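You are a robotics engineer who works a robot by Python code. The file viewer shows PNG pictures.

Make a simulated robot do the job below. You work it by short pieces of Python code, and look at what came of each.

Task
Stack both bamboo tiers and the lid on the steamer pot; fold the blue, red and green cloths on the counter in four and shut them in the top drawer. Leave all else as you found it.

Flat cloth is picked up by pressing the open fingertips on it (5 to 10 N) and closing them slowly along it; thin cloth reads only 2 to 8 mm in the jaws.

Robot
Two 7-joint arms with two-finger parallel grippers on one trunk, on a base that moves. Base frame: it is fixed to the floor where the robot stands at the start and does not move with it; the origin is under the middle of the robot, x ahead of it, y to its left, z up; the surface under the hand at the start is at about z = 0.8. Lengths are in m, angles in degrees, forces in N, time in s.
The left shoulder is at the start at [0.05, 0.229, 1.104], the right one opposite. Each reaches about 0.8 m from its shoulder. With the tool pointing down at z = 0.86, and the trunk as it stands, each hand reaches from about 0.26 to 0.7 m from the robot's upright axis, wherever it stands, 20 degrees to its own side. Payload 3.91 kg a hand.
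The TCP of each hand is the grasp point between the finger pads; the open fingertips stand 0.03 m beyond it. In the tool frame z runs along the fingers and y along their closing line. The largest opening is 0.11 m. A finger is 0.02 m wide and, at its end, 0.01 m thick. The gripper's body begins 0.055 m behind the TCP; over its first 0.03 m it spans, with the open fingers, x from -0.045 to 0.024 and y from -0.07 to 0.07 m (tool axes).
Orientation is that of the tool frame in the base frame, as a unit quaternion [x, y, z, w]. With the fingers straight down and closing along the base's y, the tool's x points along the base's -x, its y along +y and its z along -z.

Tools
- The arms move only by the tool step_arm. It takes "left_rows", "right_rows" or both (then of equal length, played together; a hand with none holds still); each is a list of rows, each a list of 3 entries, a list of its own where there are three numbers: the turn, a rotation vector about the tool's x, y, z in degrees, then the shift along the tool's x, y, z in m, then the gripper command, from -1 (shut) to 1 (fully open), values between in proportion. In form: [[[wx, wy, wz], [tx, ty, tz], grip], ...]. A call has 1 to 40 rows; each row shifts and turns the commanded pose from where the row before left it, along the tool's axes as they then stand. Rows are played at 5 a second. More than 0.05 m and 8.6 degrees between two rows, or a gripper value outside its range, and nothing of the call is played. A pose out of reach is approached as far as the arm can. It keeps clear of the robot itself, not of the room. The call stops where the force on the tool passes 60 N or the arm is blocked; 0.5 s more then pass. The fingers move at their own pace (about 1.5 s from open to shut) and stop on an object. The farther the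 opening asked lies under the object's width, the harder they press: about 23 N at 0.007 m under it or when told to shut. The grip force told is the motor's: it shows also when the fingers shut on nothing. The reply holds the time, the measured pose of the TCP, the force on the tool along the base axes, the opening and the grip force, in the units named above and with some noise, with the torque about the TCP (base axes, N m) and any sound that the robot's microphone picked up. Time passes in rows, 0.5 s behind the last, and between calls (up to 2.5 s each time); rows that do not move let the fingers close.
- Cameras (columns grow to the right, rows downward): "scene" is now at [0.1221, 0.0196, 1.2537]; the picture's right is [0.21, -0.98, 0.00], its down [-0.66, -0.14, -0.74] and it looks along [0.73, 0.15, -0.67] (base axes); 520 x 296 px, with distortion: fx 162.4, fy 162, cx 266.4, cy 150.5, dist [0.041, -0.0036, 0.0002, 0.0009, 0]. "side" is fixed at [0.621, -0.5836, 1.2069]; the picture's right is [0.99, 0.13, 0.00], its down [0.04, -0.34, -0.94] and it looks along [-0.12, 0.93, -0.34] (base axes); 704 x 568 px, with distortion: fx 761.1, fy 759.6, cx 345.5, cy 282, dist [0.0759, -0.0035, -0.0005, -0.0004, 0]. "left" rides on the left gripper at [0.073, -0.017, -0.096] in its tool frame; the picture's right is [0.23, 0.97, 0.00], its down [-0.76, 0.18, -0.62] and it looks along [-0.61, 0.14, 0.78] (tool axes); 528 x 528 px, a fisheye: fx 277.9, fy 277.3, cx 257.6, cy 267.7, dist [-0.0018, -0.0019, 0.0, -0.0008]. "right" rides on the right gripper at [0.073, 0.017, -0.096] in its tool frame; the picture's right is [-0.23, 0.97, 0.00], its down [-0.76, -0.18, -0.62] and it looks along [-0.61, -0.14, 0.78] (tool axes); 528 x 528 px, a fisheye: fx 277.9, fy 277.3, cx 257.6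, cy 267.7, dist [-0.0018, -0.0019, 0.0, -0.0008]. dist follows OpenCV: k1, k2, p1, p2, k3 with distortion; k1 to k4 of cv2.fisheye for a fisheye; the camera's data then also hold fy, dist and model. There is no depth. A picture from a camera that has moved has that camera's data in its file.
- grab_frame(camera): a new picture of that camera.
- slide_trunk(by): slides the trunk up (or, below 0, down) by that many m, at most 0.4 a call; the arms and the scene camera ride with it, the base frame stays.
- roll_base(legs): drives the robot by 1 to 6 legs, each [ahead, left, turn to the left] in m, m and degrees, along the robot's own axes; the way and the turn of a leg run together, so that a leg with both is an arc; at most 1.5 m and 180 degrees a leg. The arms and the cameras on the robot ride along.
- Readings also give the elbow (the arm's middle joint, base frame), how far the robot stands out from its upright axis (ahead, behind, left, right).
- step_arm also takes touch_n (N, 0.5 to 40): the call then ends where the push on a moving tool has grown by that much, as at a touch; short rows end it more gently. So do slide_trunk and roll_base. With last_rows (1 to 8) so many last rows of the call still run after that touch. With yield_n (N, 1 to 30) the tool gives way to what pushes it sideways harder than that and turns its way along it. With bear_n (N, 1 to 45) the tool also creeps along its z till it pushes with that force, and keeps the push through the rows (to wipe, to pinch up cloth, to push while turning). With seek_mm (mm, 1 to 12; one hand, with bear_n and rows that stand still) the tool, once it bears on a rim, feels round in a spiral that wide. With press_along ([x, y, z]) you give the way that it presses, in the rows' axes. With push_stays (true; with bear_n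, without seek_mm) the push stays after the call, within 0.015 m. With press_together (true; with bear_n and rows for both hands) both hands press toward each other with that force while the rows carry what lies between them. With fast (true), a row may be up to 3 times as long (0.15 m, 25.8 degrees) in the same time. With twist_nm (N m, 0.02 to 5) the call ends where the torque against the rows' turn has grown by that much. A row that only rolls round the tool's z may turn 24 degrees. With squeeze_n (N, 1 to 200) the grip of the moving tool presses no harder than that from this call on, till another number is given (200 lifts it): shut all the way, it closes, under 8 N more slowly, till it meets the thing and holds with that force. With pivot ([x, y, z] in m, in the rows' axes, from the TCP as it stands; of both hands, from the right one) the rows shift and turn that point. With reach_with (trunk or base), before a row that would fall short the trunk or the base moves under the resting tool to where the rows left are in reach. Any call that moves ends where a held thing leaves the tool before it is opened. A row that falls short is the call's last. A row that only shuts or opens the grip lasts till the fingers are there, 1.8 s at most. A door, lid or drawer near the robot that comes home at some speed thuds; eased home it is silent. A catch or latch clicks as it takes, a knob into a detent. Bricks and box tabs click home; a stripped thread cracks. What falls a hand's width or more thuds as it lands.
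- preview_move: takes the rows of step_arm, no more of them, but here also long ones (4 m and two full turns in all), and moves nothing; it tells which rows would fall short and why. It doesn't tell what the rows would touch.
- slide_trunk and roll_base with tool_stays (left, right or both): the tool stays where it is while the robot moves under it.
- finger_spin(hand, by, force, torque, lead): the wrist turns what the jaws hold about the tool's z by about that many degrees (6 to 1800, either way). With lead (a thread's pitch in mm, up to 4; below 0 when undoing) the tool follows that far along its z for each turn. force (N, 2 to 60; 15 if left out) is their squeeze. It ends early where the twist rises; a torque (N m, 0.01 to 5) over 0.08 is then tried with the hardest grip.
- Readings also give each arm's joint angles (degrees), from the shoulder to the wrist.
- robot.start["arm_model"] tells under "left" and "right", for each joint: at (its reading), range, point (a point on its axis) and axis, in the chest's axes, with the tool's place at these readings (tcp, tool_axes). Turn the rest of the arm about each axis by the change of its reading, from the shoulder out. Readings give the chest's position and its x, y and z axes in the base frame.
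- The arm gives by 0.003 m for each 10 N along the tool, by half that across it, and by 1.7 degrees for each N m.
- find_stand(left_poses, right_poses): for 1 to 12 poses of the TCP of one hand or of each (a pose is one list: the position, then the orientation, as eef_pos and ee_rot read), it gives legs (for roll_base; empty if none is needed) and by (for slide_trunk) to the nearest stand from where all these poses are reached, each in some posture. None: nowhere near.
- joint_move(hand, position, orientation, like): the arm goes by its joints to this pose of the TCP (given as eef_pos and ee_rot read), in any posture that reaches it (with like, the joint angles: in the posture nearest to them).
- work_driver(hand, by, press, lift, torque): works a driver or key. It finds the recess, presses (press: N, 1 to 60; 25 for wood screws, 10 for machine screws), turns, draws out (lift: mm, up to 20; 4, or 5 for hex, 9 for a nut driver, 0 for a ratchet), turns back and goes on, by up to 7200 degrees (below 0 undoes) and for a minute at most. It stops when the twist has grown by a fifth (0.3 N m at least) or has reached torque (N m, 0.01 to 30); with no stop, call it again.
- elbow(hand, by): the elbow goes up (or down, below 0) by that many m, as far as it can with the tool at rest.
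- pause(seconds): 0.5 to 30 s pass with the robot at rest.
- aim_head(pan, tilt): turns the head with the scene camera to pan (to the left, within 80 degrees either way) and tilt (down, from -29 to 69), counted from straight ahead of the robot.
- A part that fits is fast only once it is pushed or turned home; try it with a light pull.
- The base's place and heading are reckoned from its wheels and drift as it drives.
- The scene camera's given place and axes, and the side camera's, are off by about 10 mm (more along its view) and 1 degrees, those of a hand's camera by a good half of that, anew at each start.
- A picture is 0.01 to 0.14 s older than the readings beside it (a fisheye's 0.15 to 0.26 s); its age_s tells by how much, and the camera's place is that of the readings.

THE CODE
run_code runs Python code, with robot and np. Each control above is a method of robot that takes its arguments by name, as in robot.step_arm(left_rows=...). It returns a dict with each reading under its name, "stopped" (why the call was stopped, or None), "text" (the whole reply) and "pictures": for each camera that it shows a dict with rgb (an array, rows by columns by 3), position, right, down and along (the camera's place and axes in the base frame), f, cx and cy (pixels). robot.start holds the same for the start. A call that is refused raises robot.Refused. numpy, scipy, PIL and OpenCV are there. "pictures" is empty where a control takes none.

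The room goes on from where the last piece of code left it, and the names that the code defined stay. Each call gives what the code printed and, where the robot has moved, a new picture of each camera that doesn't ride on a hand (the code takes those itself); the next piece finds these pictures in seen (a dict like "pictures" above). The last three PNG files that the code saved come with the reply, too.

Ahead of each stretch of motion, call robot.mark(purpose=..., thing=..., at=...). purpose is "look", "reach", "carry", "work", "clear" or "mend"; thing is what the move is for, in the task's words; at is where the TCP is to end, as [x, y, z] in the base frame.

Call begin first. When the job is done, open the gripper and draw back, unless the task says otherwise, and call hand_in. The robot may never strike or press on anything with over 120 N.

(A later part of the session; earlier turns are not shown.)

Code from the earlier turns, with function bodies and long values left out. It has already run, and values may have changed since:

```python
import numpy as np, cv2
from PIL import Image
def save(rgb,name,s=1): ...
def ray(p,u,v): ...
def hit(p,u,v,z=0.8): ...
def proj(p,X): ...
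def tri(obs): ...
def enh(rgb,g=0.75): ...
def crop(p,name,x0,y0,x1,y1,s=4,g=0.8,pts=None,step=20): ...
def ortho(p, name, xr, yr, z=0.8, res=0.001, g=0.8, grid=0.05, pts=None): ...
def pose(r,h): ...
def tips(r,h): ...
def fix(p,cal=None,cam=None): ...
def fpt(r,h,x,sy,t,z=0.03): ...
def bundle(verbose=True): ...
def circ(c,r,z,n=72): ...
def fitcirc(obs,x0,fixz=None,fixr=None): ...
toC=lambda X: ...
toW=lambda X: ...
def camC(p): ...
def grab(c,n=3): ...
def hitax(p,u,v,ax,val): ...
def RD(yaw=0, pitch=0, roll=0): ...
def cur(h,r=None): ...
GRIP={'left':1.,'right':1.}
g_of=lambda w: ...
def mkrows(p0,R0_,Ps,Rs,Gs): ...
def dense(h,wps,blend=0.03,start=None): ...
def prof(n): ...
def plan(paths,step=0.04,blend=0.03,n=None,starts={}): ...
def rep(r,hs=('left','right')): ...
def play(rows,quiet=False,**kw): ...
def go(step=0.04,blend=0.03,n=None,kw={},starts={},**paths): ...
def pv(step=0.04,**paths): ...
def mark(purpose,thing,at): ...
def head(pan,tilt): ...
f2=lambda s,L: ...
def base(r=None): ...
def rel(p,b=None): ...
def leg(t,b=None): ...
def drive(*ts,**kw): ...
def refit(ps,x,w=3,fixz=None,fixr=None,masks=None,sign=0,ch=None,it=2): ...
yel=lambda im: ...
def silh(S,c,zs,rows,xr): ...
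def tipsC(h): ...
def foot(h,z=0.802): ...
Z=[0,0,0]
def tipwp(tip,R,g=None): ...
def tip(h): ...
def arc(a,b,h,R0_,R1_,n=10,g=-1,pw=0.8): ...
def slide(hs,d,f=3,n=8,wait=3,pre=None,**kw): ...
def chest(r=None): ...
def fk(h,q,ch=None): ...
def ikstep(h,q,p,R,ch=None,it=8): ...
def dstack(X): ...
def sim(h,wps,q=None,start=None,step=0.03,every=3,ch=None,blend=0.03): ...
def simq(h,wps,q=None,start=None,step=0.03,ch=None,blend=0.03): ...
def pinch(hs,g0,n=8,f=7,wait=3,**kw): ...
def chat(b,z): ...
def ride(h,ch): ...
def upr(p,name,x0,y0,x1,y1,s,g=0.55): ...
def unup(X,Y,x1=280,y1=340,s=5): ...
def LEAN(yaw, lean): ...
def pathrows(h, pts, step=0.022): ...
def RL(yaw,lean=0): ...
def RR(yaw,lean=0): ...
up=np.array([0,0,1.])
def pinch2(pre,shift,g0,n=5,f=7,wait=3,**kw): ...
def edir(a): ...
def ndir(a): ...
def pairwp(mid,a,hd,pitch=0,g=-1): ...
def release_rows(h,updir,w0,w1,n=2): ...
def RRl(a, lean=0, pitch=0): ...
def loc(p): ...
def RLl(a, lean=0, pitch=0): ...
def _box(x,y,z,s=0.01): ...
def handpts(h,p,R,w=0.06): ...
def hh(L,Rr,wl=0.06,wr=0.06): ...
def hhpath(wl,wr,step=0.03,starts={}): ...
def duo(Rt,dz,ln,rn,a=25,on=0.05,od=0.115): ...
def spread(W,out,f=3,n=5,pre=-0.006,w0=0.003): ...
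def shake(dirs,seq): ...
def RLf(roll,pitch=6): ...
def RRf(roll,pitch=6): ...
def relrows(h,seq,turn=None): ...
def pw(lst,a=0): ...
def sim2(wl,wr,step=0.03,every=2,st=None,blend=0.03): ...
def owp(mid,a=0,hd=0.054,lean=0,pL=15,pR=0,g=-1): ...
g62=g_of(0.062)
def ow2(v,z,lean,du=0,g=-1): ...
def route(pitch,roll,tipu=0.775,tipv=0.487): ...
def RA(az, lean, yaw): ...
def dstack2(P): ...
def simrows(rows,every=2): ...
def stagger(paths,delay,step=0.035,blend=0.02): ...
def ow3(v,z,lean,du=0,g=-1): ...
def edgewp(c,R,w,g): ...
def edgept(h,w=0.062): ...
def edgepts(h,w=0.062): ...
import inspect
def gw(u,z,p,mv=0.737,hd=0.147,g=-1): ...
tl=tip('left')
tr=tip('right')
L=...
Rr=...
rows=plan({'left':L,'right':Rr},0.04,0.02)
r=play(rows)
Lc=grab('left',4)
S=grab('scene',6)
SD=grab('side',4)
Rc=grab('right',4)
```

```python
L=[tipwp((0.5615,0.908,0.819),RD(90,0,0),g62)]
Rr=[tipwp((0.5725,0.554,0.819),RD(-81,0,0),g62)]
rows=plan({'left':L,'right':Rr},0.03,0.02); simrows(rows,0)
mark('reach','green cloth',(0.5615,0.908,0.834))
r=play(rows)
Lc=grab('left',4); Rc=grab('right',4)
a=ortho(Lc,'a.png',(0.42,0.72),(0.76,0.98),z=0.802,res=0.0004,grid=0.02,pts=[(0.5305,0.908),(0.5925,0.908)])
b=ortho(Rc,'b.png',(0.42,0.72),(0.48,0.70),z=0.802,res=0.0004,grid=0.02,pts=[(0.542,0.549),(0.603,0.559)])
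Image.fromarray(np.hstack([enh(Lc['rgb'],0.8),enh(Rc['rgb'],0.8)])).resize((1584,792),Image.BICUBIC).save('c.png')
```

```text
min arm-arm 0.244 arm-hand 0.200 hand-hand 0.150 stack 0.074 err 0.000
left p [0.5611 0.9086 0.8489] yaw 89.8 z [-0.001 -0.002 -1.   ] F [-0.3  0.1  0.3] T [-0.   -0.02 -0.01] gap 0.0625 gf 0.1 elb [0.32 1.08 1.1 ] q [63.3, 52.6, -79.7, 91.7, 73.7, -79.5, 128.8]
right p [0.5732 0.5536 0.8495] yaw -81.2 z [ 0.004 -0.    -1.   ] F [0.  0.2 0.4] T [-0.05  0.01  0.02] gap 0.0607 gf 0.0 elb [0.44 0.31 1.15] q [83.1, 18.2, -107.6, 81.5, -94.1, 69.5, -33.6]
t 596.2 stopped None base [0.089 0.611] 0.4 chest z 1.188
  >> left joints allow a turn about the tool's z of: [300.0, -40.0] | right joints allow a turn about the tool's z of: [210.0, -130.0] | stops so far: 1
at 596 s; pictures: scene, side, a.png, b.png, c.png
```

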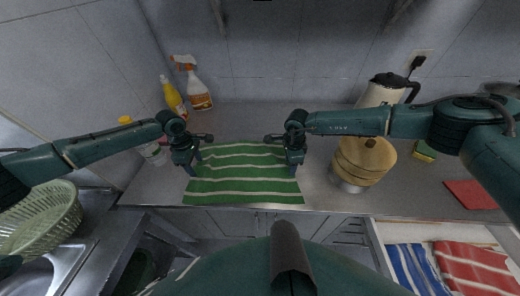

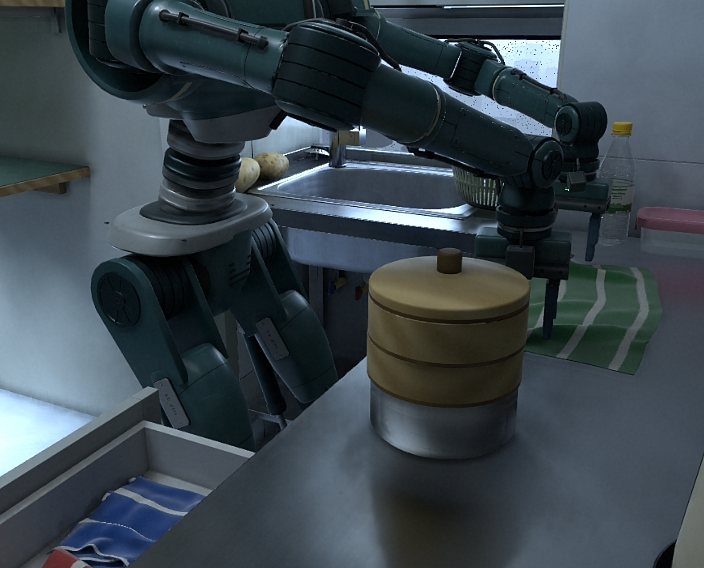

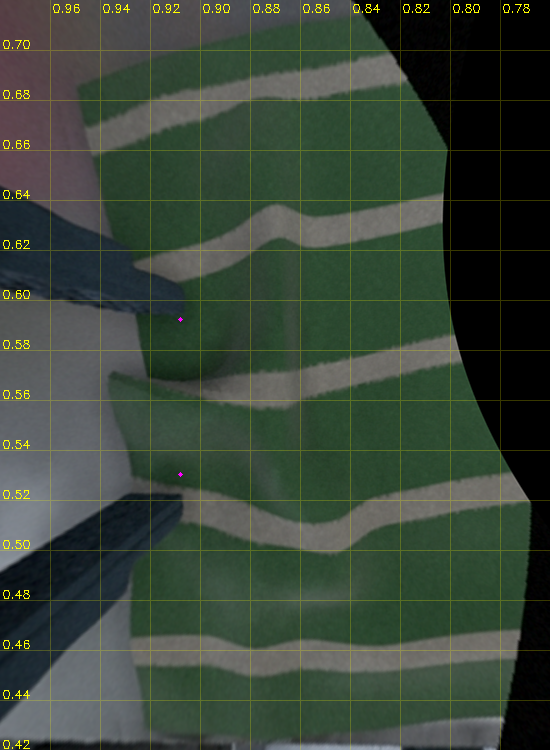

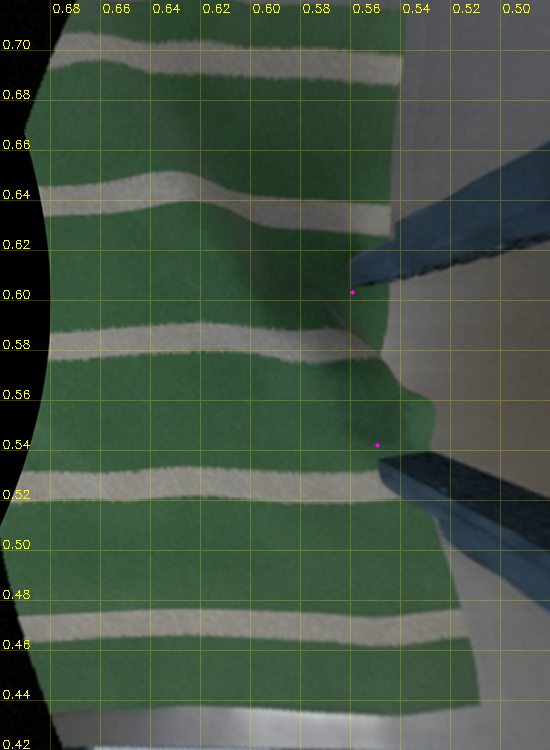

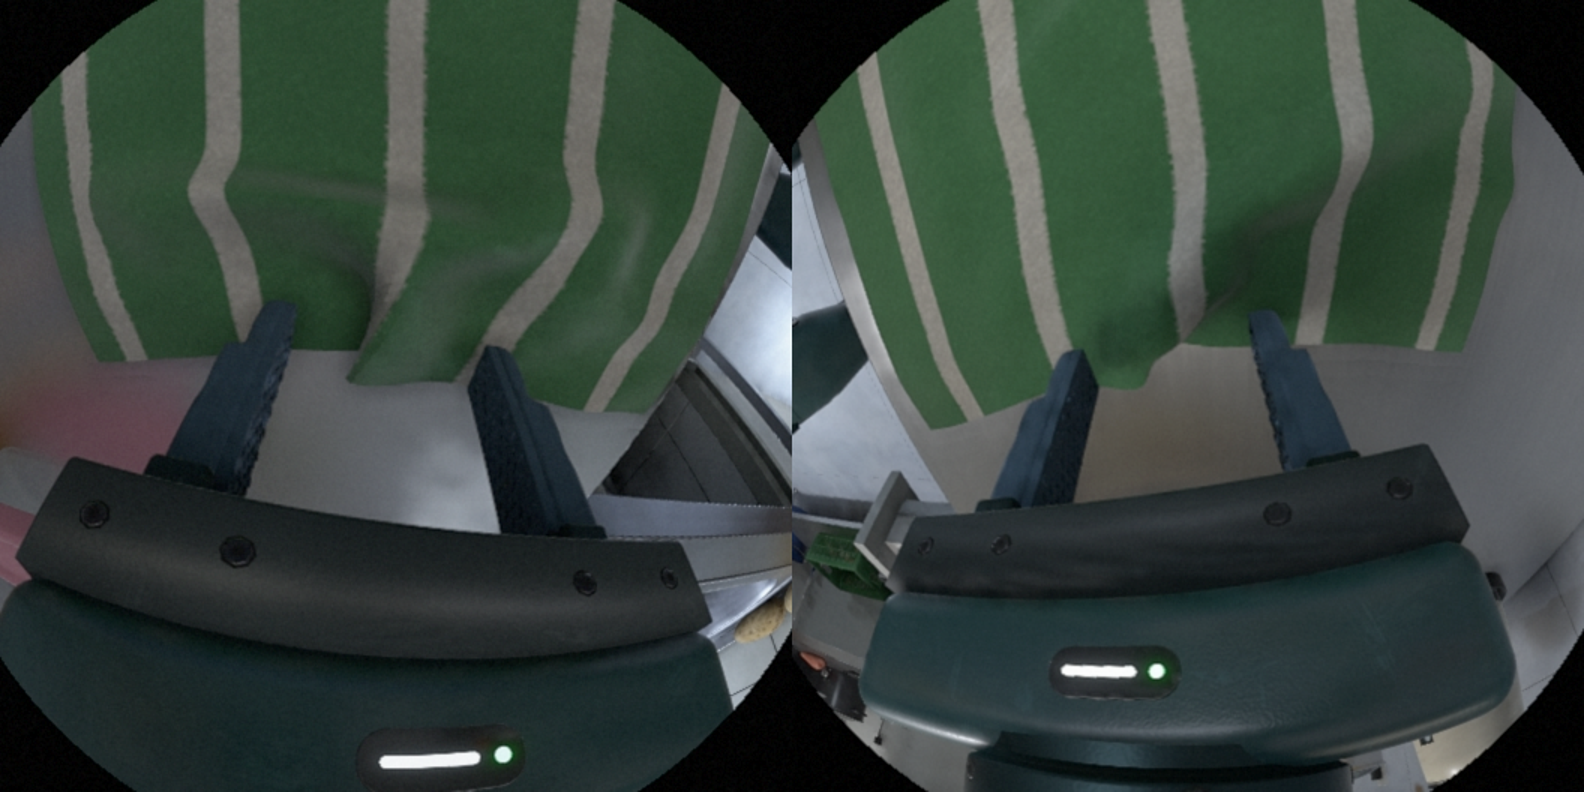

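```python
r=pinch2({'left':[-0.0005,0.0,-0.013],'right':[0.001,0,-0.013]},{},0.062,n=5)
Lc=grab('left',4); Rc=grab('right',4); S=grab('scene',4)
Image.fromarray(np.hstack([enh(Lc['rgb'],0.8),enh(Rc['rgb'],0.8)])).resize((1584,792),Image.BICUBIC).save('a.png')
ortho(S,'b.png',(0.38,0.85),(0.42,1.08),res=0.0008)
```

```text
left p [0.5611 0.9073 0.8344] yaw 89.9 z [ 0.     0.007 -1.   ] F [-0.2  0.8  8.1] T [ 0.04 -0.02 -0.02] gap 0.0033 gf 3.1 elb [0.32 1.07 1.09] q [61.7, 51.5, -79.8, 90.3, 72.1, -78.3, 128.9]
right p [0.574  0.5548 0.8336] yaw -80.9 z [ 0.001 -0.003 -1.   ] F [-0.5  0.9  5.4] T [-0.02  0.07  0.01] gap 0.0037 gf 5.5 elb [0.44 0.31 1.14] q [81.2, 17.2, -108.0, 79.2, -94.9, 68.4, -34.7]
t 604.7 stopped None base [0.089 0.611] 0.4 chest z 1.1881
  >> left joints allow a turn about the tool's z of: [300.0, -40.0] | right joints allow a turn about the tool's z of: [210.0, -130.0] | stops so far: 1
at 605 s; pictures: scene, side, a.png, b.png
```

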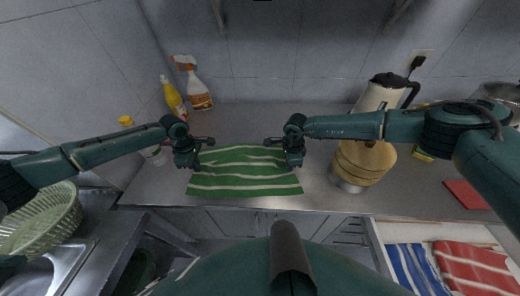

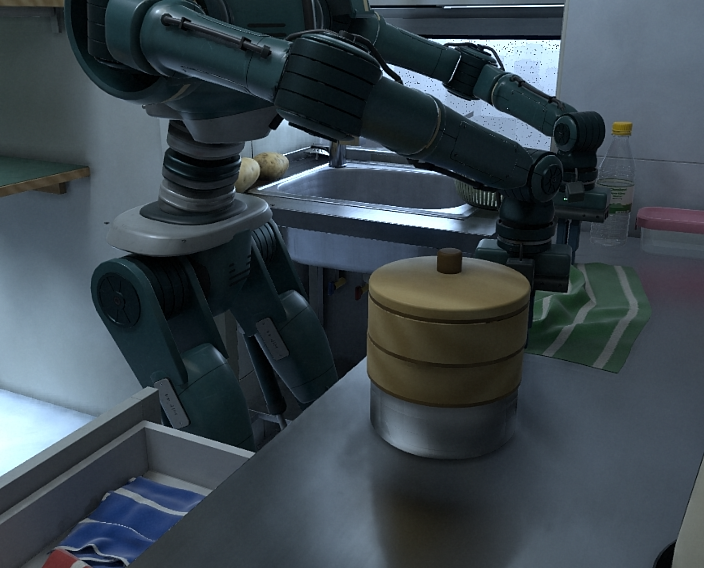

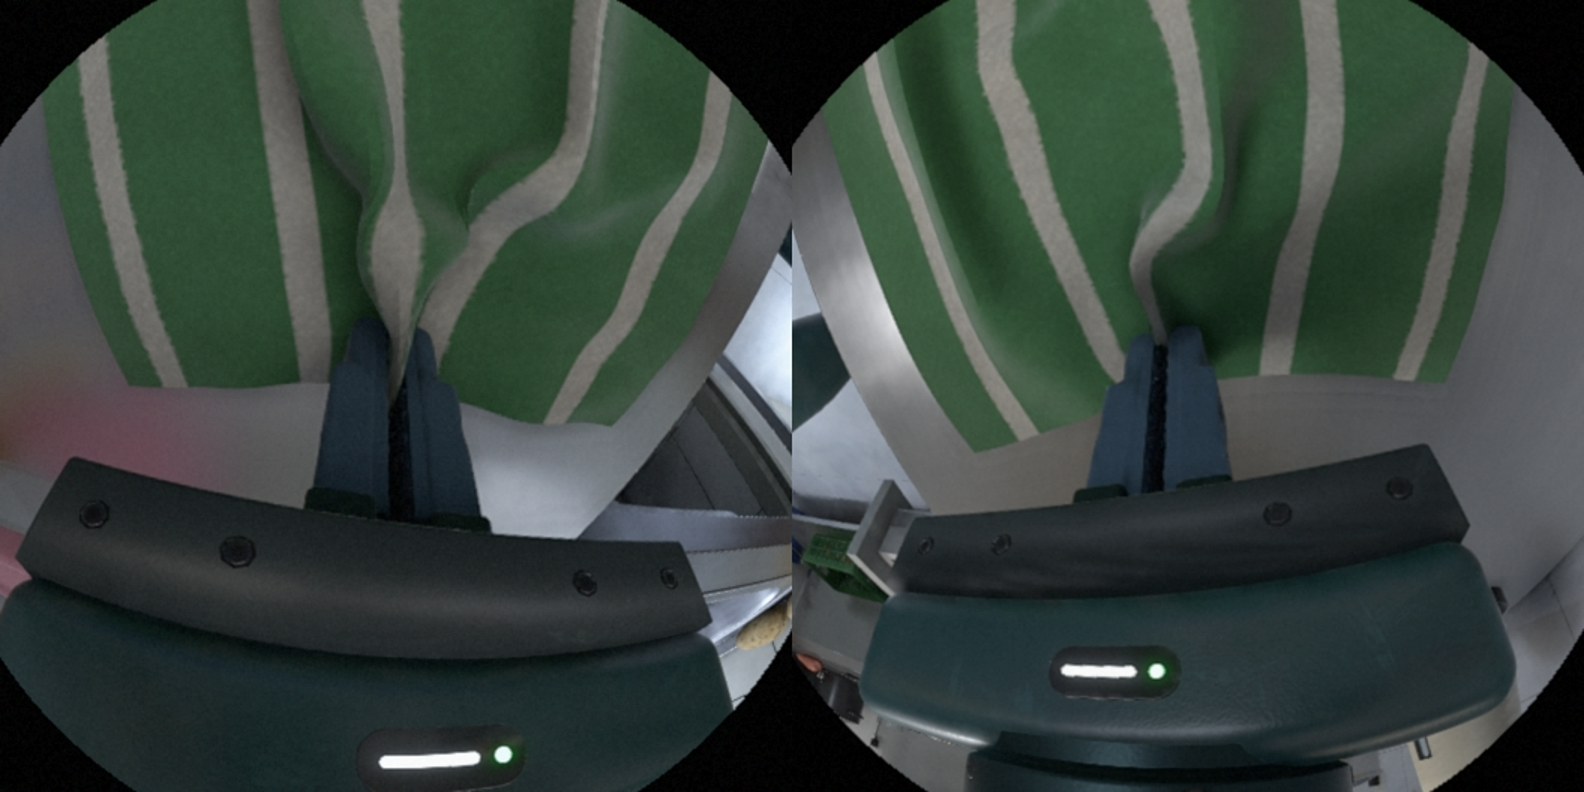

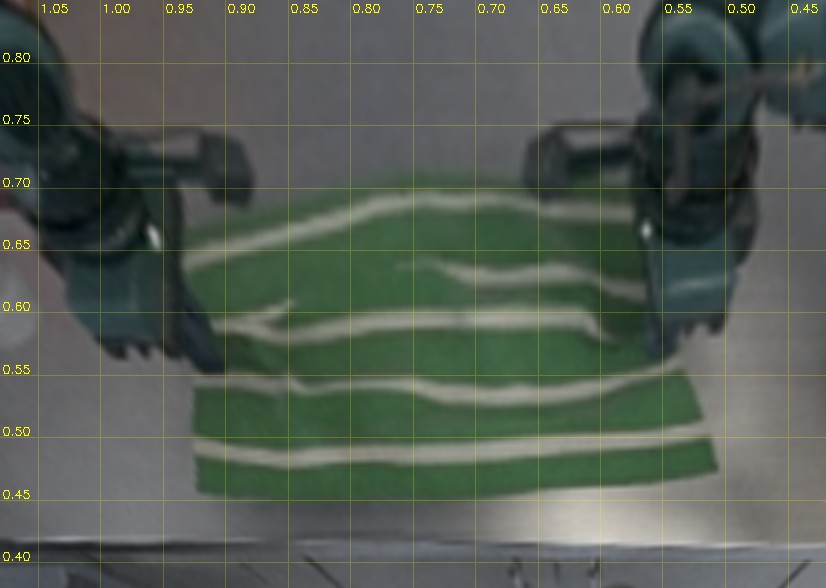

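```python
L,Rr=pw([((0.567,0.729,0.85),0.182,0),((0.558,0.725,0.915),0.187,0),((0.505,0.723,0.957),0.189,0),((0.44,0.722,0.952),0.190,0)])
rows=plan({'left':L,'right':Rr},0.03,0.025); simrows(rows,3)
mark('work','green cloth',L[-1][0])
r=play(rows)
Lc=grab('left',4); Rc=grab('right',4); S=grab('scene',4); SD=grab('side',3)
Image.fromarray(np.hstack([enh(Lc['rgb'],0.8),enh(Rc['rgb'],0.8)])).resize((1584,792),Image.BICUBIC).save('a.png')
crop(S,'b.png',130,110,370,250,s=5)
crop(SD,'c.png',340,130,620,380,s=3)
```

```text
1 L [0.562 0.908 0.843] [ 62  52 -79  91  73 -79 129] R [0.573 0.553 0.842] [  82   18 -108   81  -95   69  -33] aa 0.243 ah 0.201 hh 0.150 stack 0.069 err 0.000
4 L [0.562 0.912 0.915] [ 69  55 -76  96  78 -87 130] R [0.563 0.543 0.912] [  89   23 -105   90  -91   75  -23] aa 0.259 ah 0.217 hh 0.169 stack 0.071 err 0.000
7 L [0.518 0.912 0.976] [ 73  62 -73 109  83 -94 135] R [0.519 0.535 0.975] [  96   29 -102  103  -87   80  -16] aa 0.267 ah 0.225 hh 0.177 stack 0.098 err 0.000
10 L [0.449 0.912 0.983] [ 71  72 -72 125  85 -93 141] R [0.449 0.532 0.983] [  98   32 -102  119  -88   80   -4] aa 0.270 ah 0.228 hh 0.180 stack 0.111 err 0.000
11 L [0.44  0.912 0.982] [ 71  73 -72 126  85 -93 142] R [0.44  0.532 0.982] [  98   32 -102  121  -88   80   -2] aa 0.270 ah 0.229 hh 0.180 stack 0.112 err 0.000
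min arm-arm 0.243 arm-hand 0.201 hand-hand 0.150 stack 0.069 err 0.000
left p [0.4392 0.9125 0.9788] yaw 90.3 z [ 0.003 -0.007 -1.   ] F [-0.  -0.5  0. ] T [ 0.06  0.   -0.01] gap 0.0033 gf 3.0 elb [0.24 1.14 1.16] q [69.4, 73.8, -70.8, 126.7, 85.3, -92.5, 142.0]
right p [0.4394 0.5317 0.9788] yaw -90.4 z [-0.001  0.006 -1.   ] F [0.2 0.4 0. ] T [-0.05  0.04  0.03] gap 0.0037 gf 5.3 elb [0.41 0.24 1.22] q [98.0, 32.6, -101.9, 121.4, -88.1, 79.8, -1.6]
t 607.3 stopped None base [0.089 0.611] 0.4 chest z 1.1859
  >> left joints allow a turn about the tool's z of: [310.0, -30.0] | right joints allow a turn about the tool's z of: [170.0, -170.0] | stops so far: 1
at 608 s; pictures: scene, side, a.png, b.png, c.png
```

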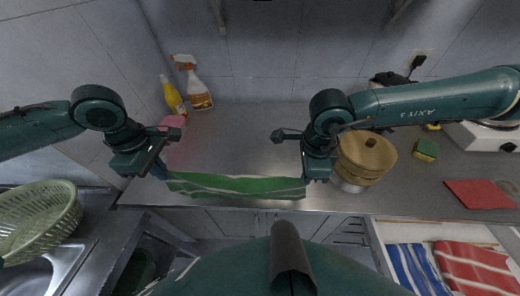

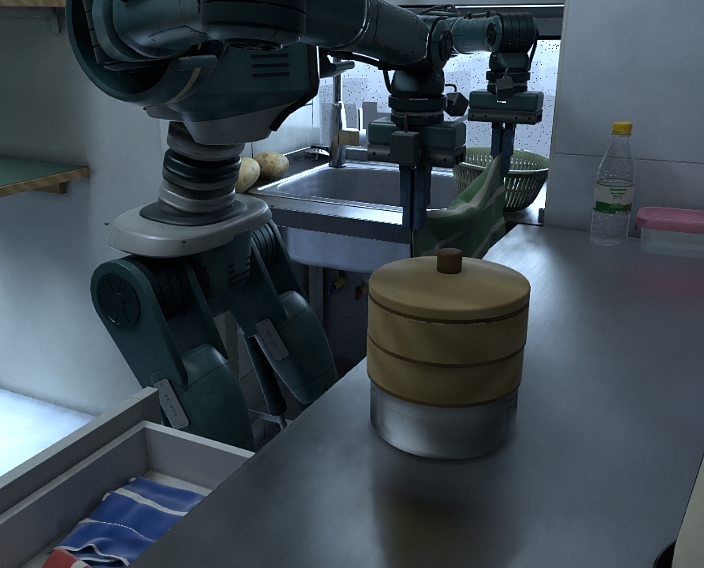

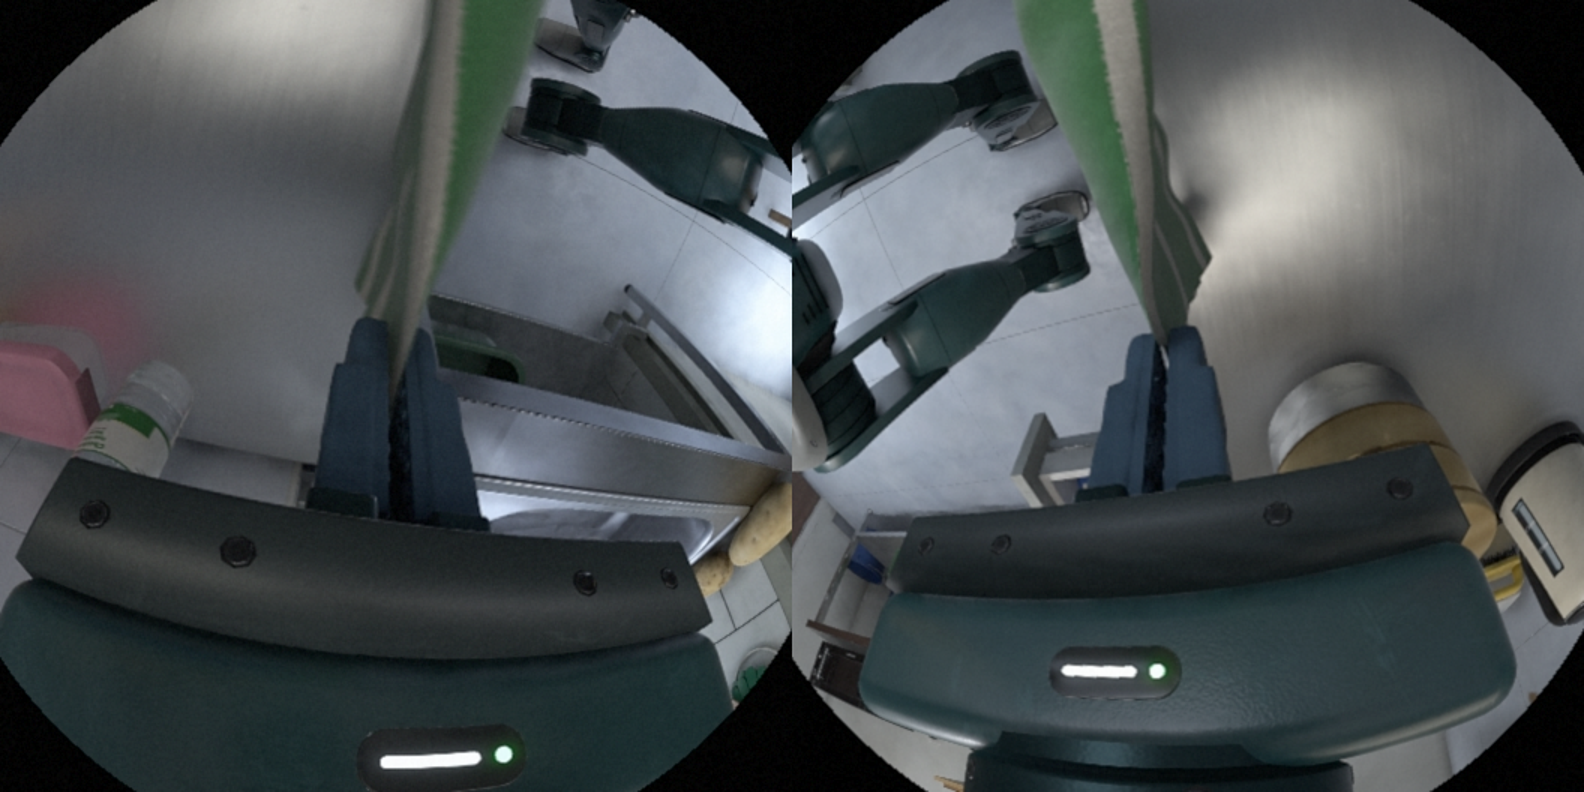

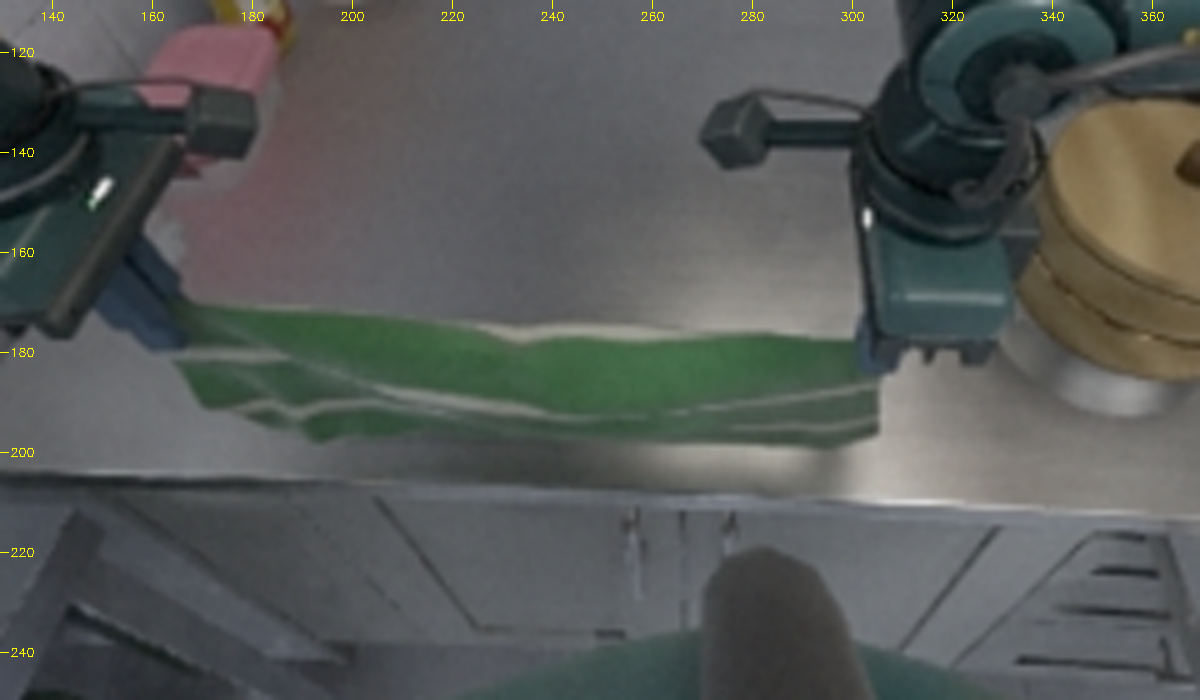

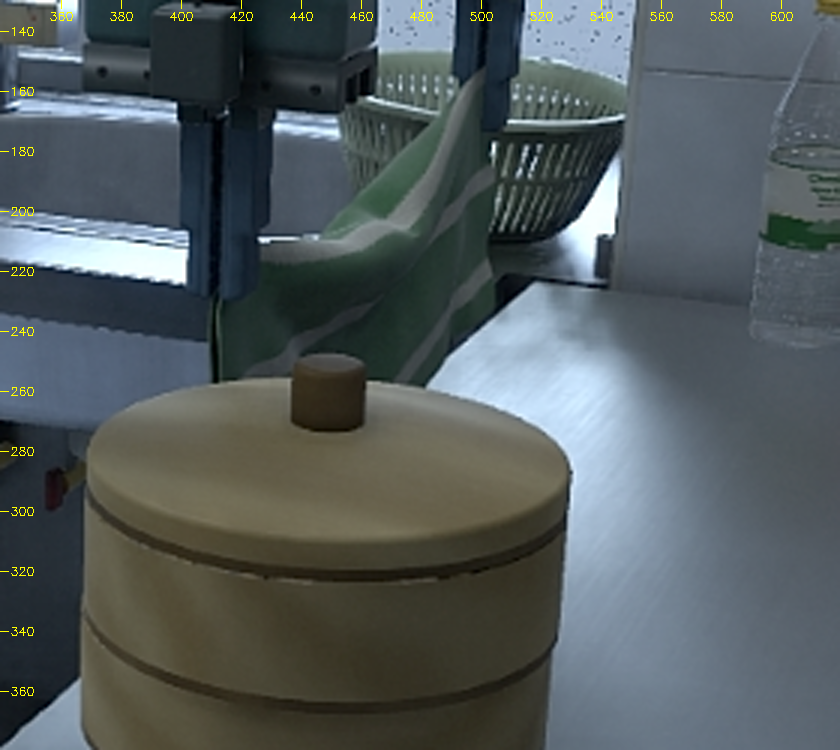

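```python
L,Rr=pw([((0.463,0.722,0.921),0.192,-4),((0.502,0.722,0.890),0.1925,-10),((0.545,0.722,0.847),0.1925,-16),((0.581,0.722,0.815),0.1925,-21)])
rows=plan({'left':L,'right':Rr},0.025,0.02); simrows(rows,3)
r=robot.preview_move(left_rows=rows['left'],right_rows=rows['right']); print(len(rows['left']),r['text'])
if 'every row' in r['text']:
    mark('work','green cloth',L[-1][0])
    r=play(rows)
    Lc=grab('left',4); Rc=grab('right',4); S=grab('scene',4); SD=grab('side',3)
    Image.fromarray(np.hstack([enh(Lc['rgb'],0.8),enh(Rc['rgb'],0.8)])).resize((1584,792),Image.BICUBIC).save('a.png')
    ortho(S,'b.png',(0.38,0.75),(0.42,1.02),res=0.0007)
```

```text
1 L [0.444 0.913 0.973] [ 69  73 -71 125  85 -93 141] R [0.445 0.531 0.973] [  97   32 -102  120  -88   80   -3] aa 0.273 ah 0.231 hh 0.182 stack 0.103 err 0.000
4 L [0.489 0.914 0.933] [ 68  63 -74 109  84 -94 135] R [0.489 0.53  0.933] [  92   29 -104  104  -84   79  -16] aa 0.275 ah 0.233 hh 0.185 stack 0.070 err 0.000
7 L [0.54  0.915 0.888] [ 67  51 -77  87  84 -96 126] R [0.541 0.53  0.888] [  85   22 -104   83  -80   81  -32] aa 0.275 ah 0.234 hh 0.185 stack 0.058 err 0.000
10 L [0.586 0.915 0.848] [ 67  38 -79  62  84 -97 114] R [0.586 0.53  0.848] [  79   12 -104   57  -76   85  -47] aa 0.275 ah 0.234 hh 0.185 stack 0.058 err 0.000
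11 L [0.592 0.915 0.843] [ 67  36 -80  58  84 -97 112] R [0.592 0.53  0.843] [  79   10 -104   52  -75   86  -50] aa 0.275 ah 0.234 hh 0.185 stack 0.055 err 0.000
min arm-arm 0.273 arm-hand 0.231 hand-hand 0.182 stack 0.055 err 0.000
11 every row is in reach
left p [0.5912 0.9148 0.8418] yaw 90.0 z [-0.36   0.002 -0.933] F [-0.3 -0.2  0.1] T [ 0.02 -0.06  0.  ] gap 0.0033 gf 2.6 elb [0.38 1.01 1.09] q [67.2, 35.5, -79.6, 58.3, 83.7, -97.3, 112.1]
right p [0.5915 0.529  0.8425] yaw -89.9 z [-0.355 -0.001 -0.935] F [0.3 0.  0.5] T [-0.02  0.05  0.02] gap 0.0037 gf 4.7 elb [0.44 0.35 1.12] q [78.1, 10.6, -103.0, 52.7, -76.2, 86.5, -49.4]
t 611.5 stopped None base [0.089 0.611] 0.4 chest z 1.1863
  >> left joints allow a turn about the tool's z of: [280.0, -60.0] | right joints allow a turn about the tool's z of: [230.0, -120.0] | stops so far: 1
at 611 s; pictures: scene, side, a.png, b.png
```

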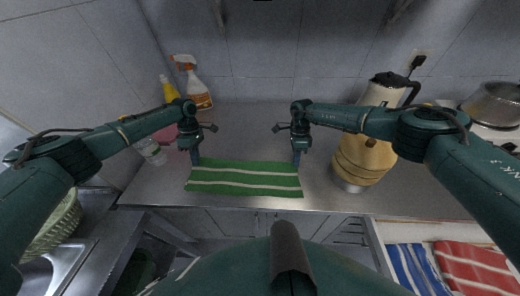

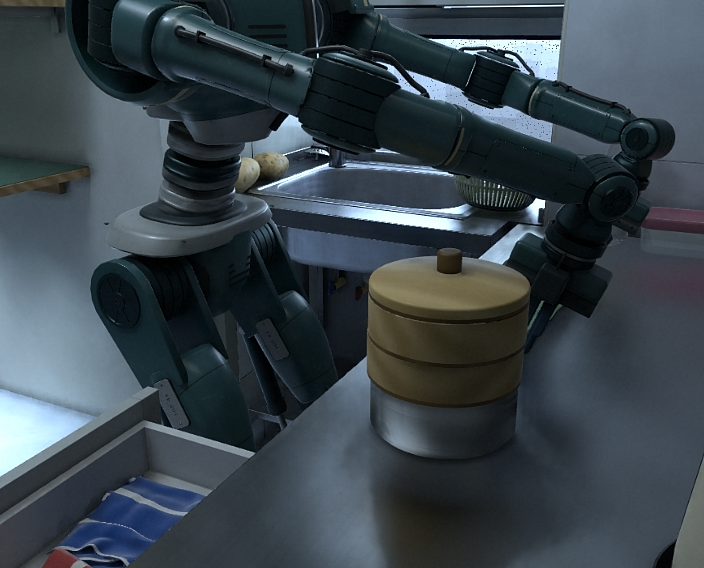

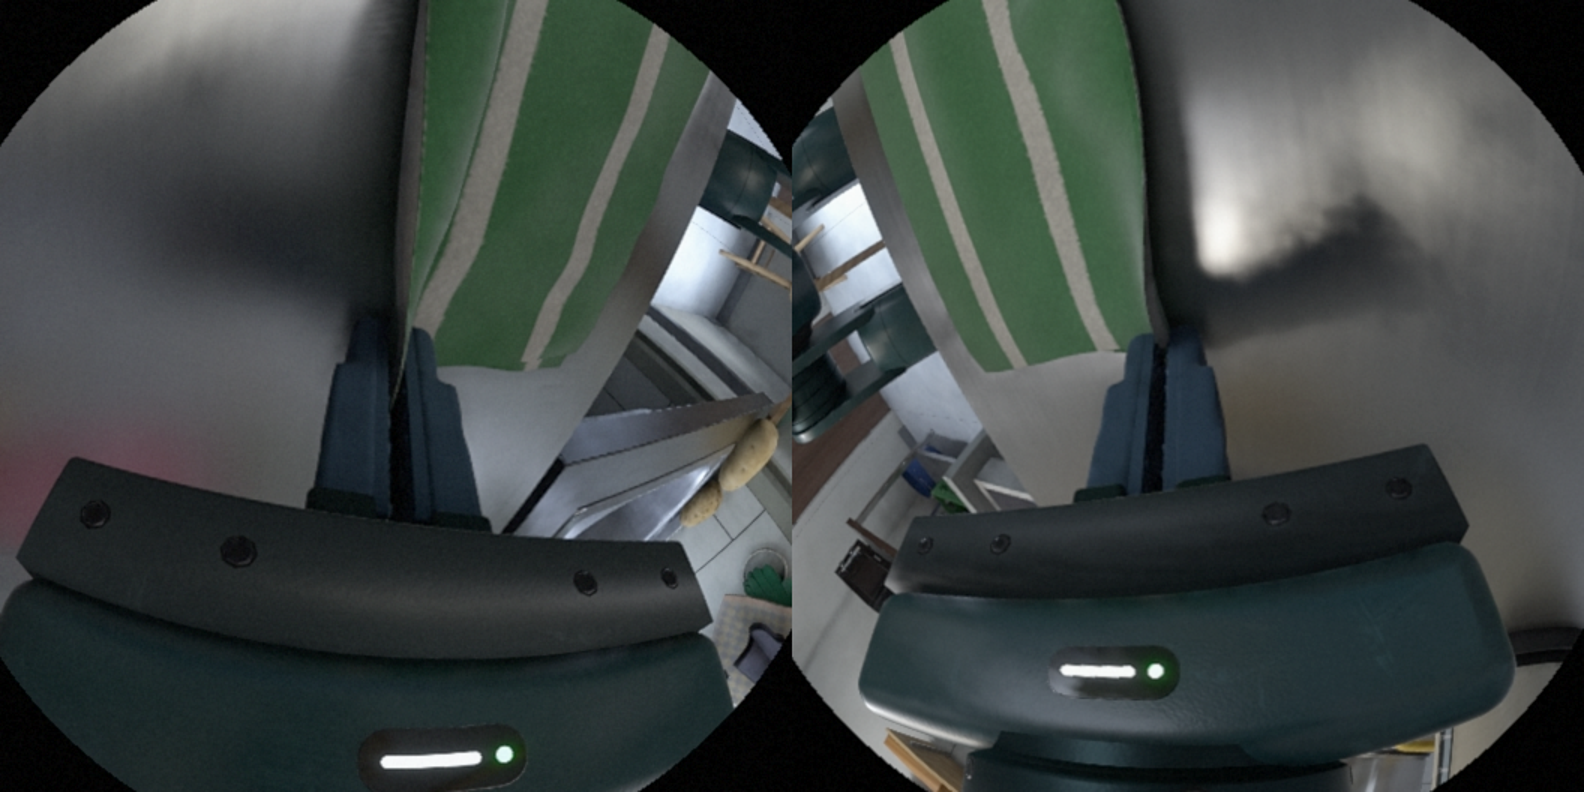

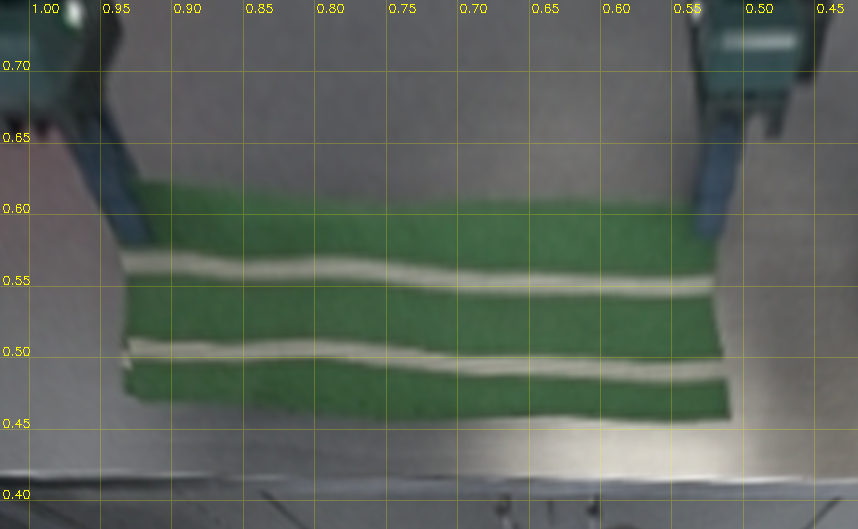

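```python
rl,dl=release_rows('left',up,0.003,0.025); rr,dr=release_rows('right',up,0.003,0.025)
st={'left':(cur('left')[0]+dl,cur('left')[1]),'right':(cur('right')[0]+dr,cur('right')[1])}
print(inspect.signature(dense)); print(dl,dr)
g25=g_of(0.025)
L=[tipwp((0.600,0.9145,0.823),RD(90,-18),g25),tipwp((0.628,0.9145,0.827),RD(90,-12),g25),tipwp((0.636,0.9145,0.852),RD(88,-6),g25)]
Rr=[tipwp((0.594,0.5295,0.823),RD(-90,-18),g25),tipwp((0.618,0.5295,0.827),RD(-90,-12),g25),tipwp((0.626,0.5295,0.852),RD(-92,-6),g25)]
G0=dict(GRIP); GRIP['left']=GRIP['right']=g25
try:
    p2=plan({'left':L,'right':Rr},0.02,0.01,starts=st)
finally:
    GRIP.update(G0)
rows={'left':rl+[[Z,Z,g25]]+p2['left'],'right':rr+[[Z,Z,g25]]+p2['right']}
simrows(rows,1)
print([np.round(x[2],2) for x in rows['left']])
r=robot.preview_move(left_rows=rows['left'],right_rows=rows['right']); print(len(rows['left']),r['text'])
```

```text
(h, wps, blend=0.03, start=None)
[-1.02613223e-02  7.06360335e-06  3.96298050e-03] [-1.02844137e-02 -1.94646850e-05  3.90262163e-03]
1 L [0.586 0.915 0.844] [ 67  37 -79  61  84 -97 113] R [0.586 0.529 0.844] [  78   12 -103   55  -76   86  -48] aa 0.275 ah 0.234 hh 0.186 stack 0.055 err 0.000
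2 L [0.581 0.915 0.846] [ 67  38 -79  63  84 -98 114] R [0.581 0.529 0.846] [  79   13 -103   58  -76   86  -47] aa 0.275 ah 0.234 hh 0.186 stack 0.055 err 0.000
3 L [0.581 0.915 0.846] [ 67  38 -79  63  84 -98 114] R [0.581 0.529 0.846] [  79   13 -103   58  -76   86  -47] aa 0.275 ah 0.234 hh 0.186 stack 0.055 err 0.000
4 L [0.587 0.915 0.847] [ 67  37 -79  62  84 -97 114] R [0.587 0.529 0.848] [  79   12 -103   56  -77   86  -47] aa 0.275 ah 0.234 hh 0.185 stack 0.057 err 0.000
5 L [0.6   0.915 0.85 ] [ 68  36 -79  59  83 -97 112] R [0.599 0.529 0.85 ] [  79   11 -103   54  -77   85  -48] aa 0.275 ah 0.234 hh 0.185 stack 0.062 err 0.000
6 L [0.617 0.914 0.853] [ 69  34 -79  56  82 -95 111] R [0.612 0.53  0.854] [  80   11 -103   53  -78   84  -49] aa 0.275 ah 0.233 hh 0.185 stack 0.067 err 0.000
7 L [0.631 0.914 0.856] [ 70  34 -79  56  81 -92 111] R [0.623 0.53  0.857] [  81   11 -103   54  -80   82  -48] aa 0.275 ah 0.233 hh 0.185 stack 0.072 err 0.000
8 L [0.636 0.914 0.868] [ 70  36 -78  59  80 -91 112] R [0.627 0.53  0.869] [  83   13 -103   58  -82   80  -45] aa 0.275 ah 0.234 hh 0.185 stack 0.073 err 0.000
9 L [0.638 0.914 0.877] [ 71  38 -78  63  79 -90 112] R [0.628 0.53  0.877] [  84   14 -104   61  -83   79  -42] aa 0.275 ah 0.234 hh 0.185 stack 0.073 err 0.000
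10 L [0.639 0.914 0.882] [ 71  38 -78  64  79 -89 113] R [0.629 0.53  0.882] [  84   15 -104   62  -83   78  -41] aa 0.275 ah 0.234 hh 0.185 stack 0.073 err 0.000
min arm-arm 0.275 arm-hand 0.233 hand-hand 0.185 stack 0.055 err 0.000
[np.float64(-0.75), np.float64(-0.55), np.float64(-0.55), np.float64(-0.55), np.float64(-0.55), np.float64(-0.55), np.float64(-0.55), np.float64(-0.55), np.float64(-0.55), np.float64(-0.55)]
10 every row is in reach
at 611 s; pictures: scene, side
```

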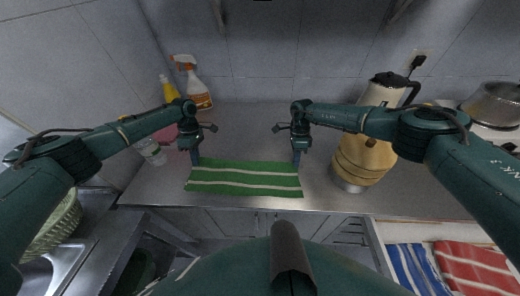

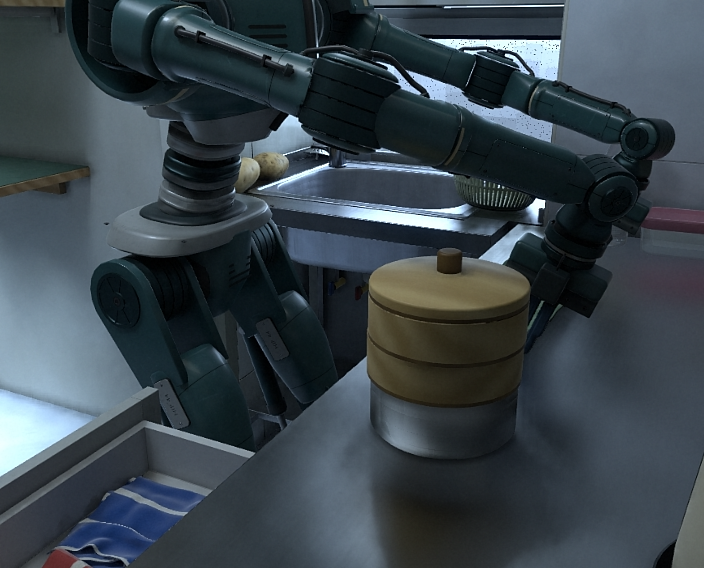

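```python
mark('clear','green cloth',L[-1][0])
r=play(rows)
Lc=grab('left',4); Rc=grab('right',4); S=grab('scene',6); SD=grab('side',3)
ortho(S,'a.png',(0.38,0.75),(0.42,1.02),res=0.0007)
a=ortho(Lc,'b.png',(0.42,0.68),(0.72,0.98),z=0.803,res=0.0004,grid=0.02)
b=ortho(Rc,'c.png',(0.42,0.68),(0.46,0.72),z=0.803,res=0.0004,grid=0.02)
```

```text
left p [0.6398 0.9139 0.8818] yaw 88.2 z [-0.107  0.005 -0.994] F [ 0.1 -0.3  0.2] T [0.05 0.02 0.  ] gap 0.0252 gf 0.0 elb [0.38 1.02 1.11] q [71.2, 38.0, -78.1, 63.7, 79.1, -89.2, 112.9]
right p [0.6299 0.5299 0.8829] yaw -91.8 z [-0.106 -0.007 -0.994] F [0.2 0.4 0.2] T [-0.07  0.04  0.02] gap 0.0244 gf 0.1 elb [0.44 0.33 1.15] q [84.3, 14.3, -103.4, 62.0, -83.6, 78.7, -41.0]
t 613.9 stopped None base [0.089 0.611] 0.4 chest z 1.1876
  >> left joints allow a turn about the tool's z of: [280.0, -60.0] | right joints allow a turn about the tool's z of: [210.0, -130.0] | stops so far: 1
at 614 s; pictures: scene, side, a.png, b.png, c.png
```

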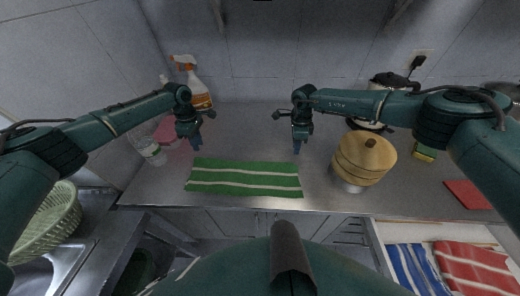

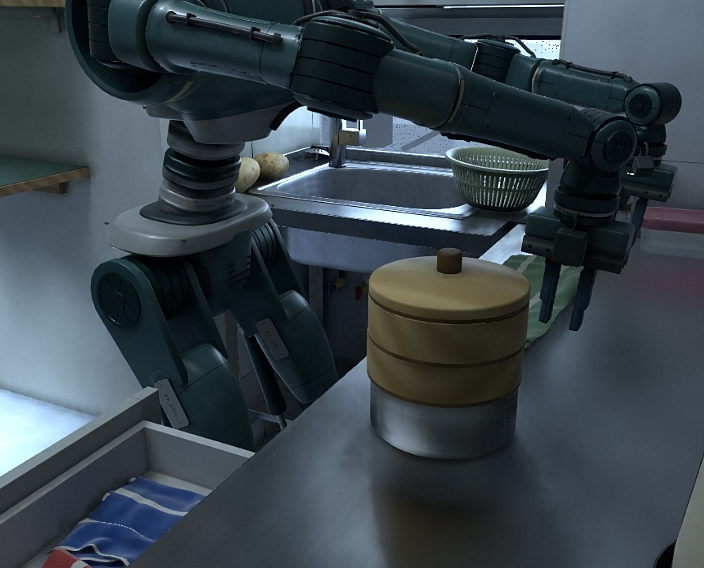

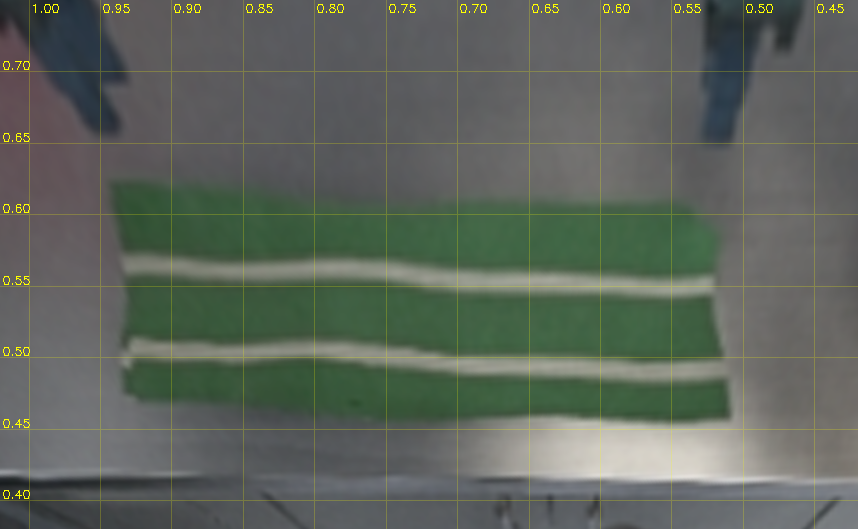

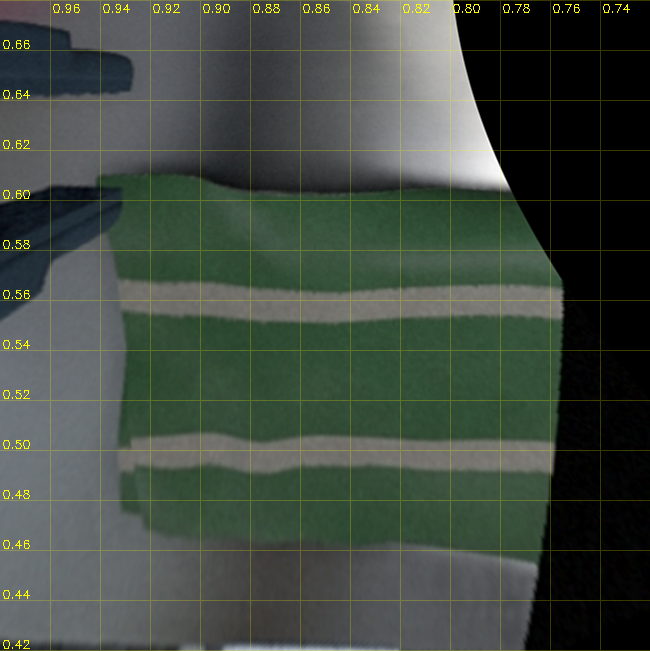

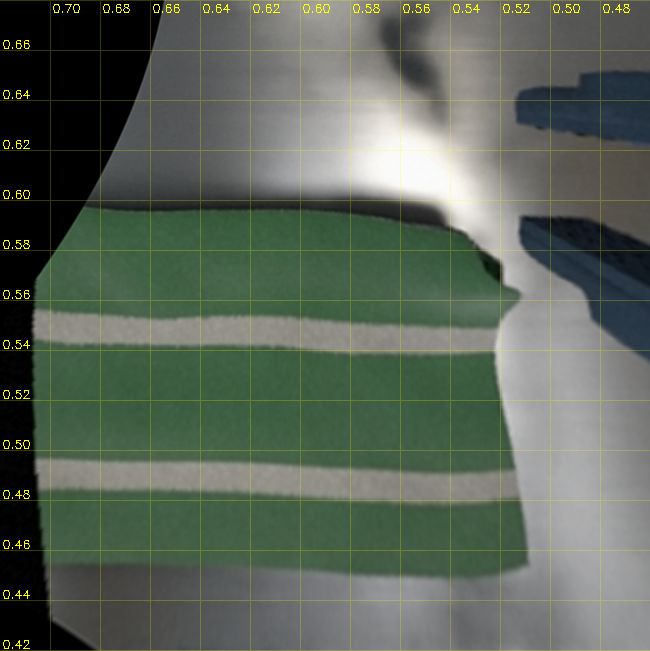

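```python
uv=proj(Rc,np.array([[0.575,0.53,0.805]]))[0]; print(uv)
x,y=int(uv[0]),int(uv[1])
crop(Rc,'a.png',max(x-110,0),max(y-110,0),x+70,y+60,s=5,g=0.6)
uv=proj(SD,np.array([[0.585,0.53,0.805]]))[0]; print(uv)
crop(SD,'b.png',490,240,620,380,s=6,g=0.6)
```

```text
[192.19697085 211.67913041]
[517.3095731  352.89108327]
at 614 s; pictures: a.png, b.png
```

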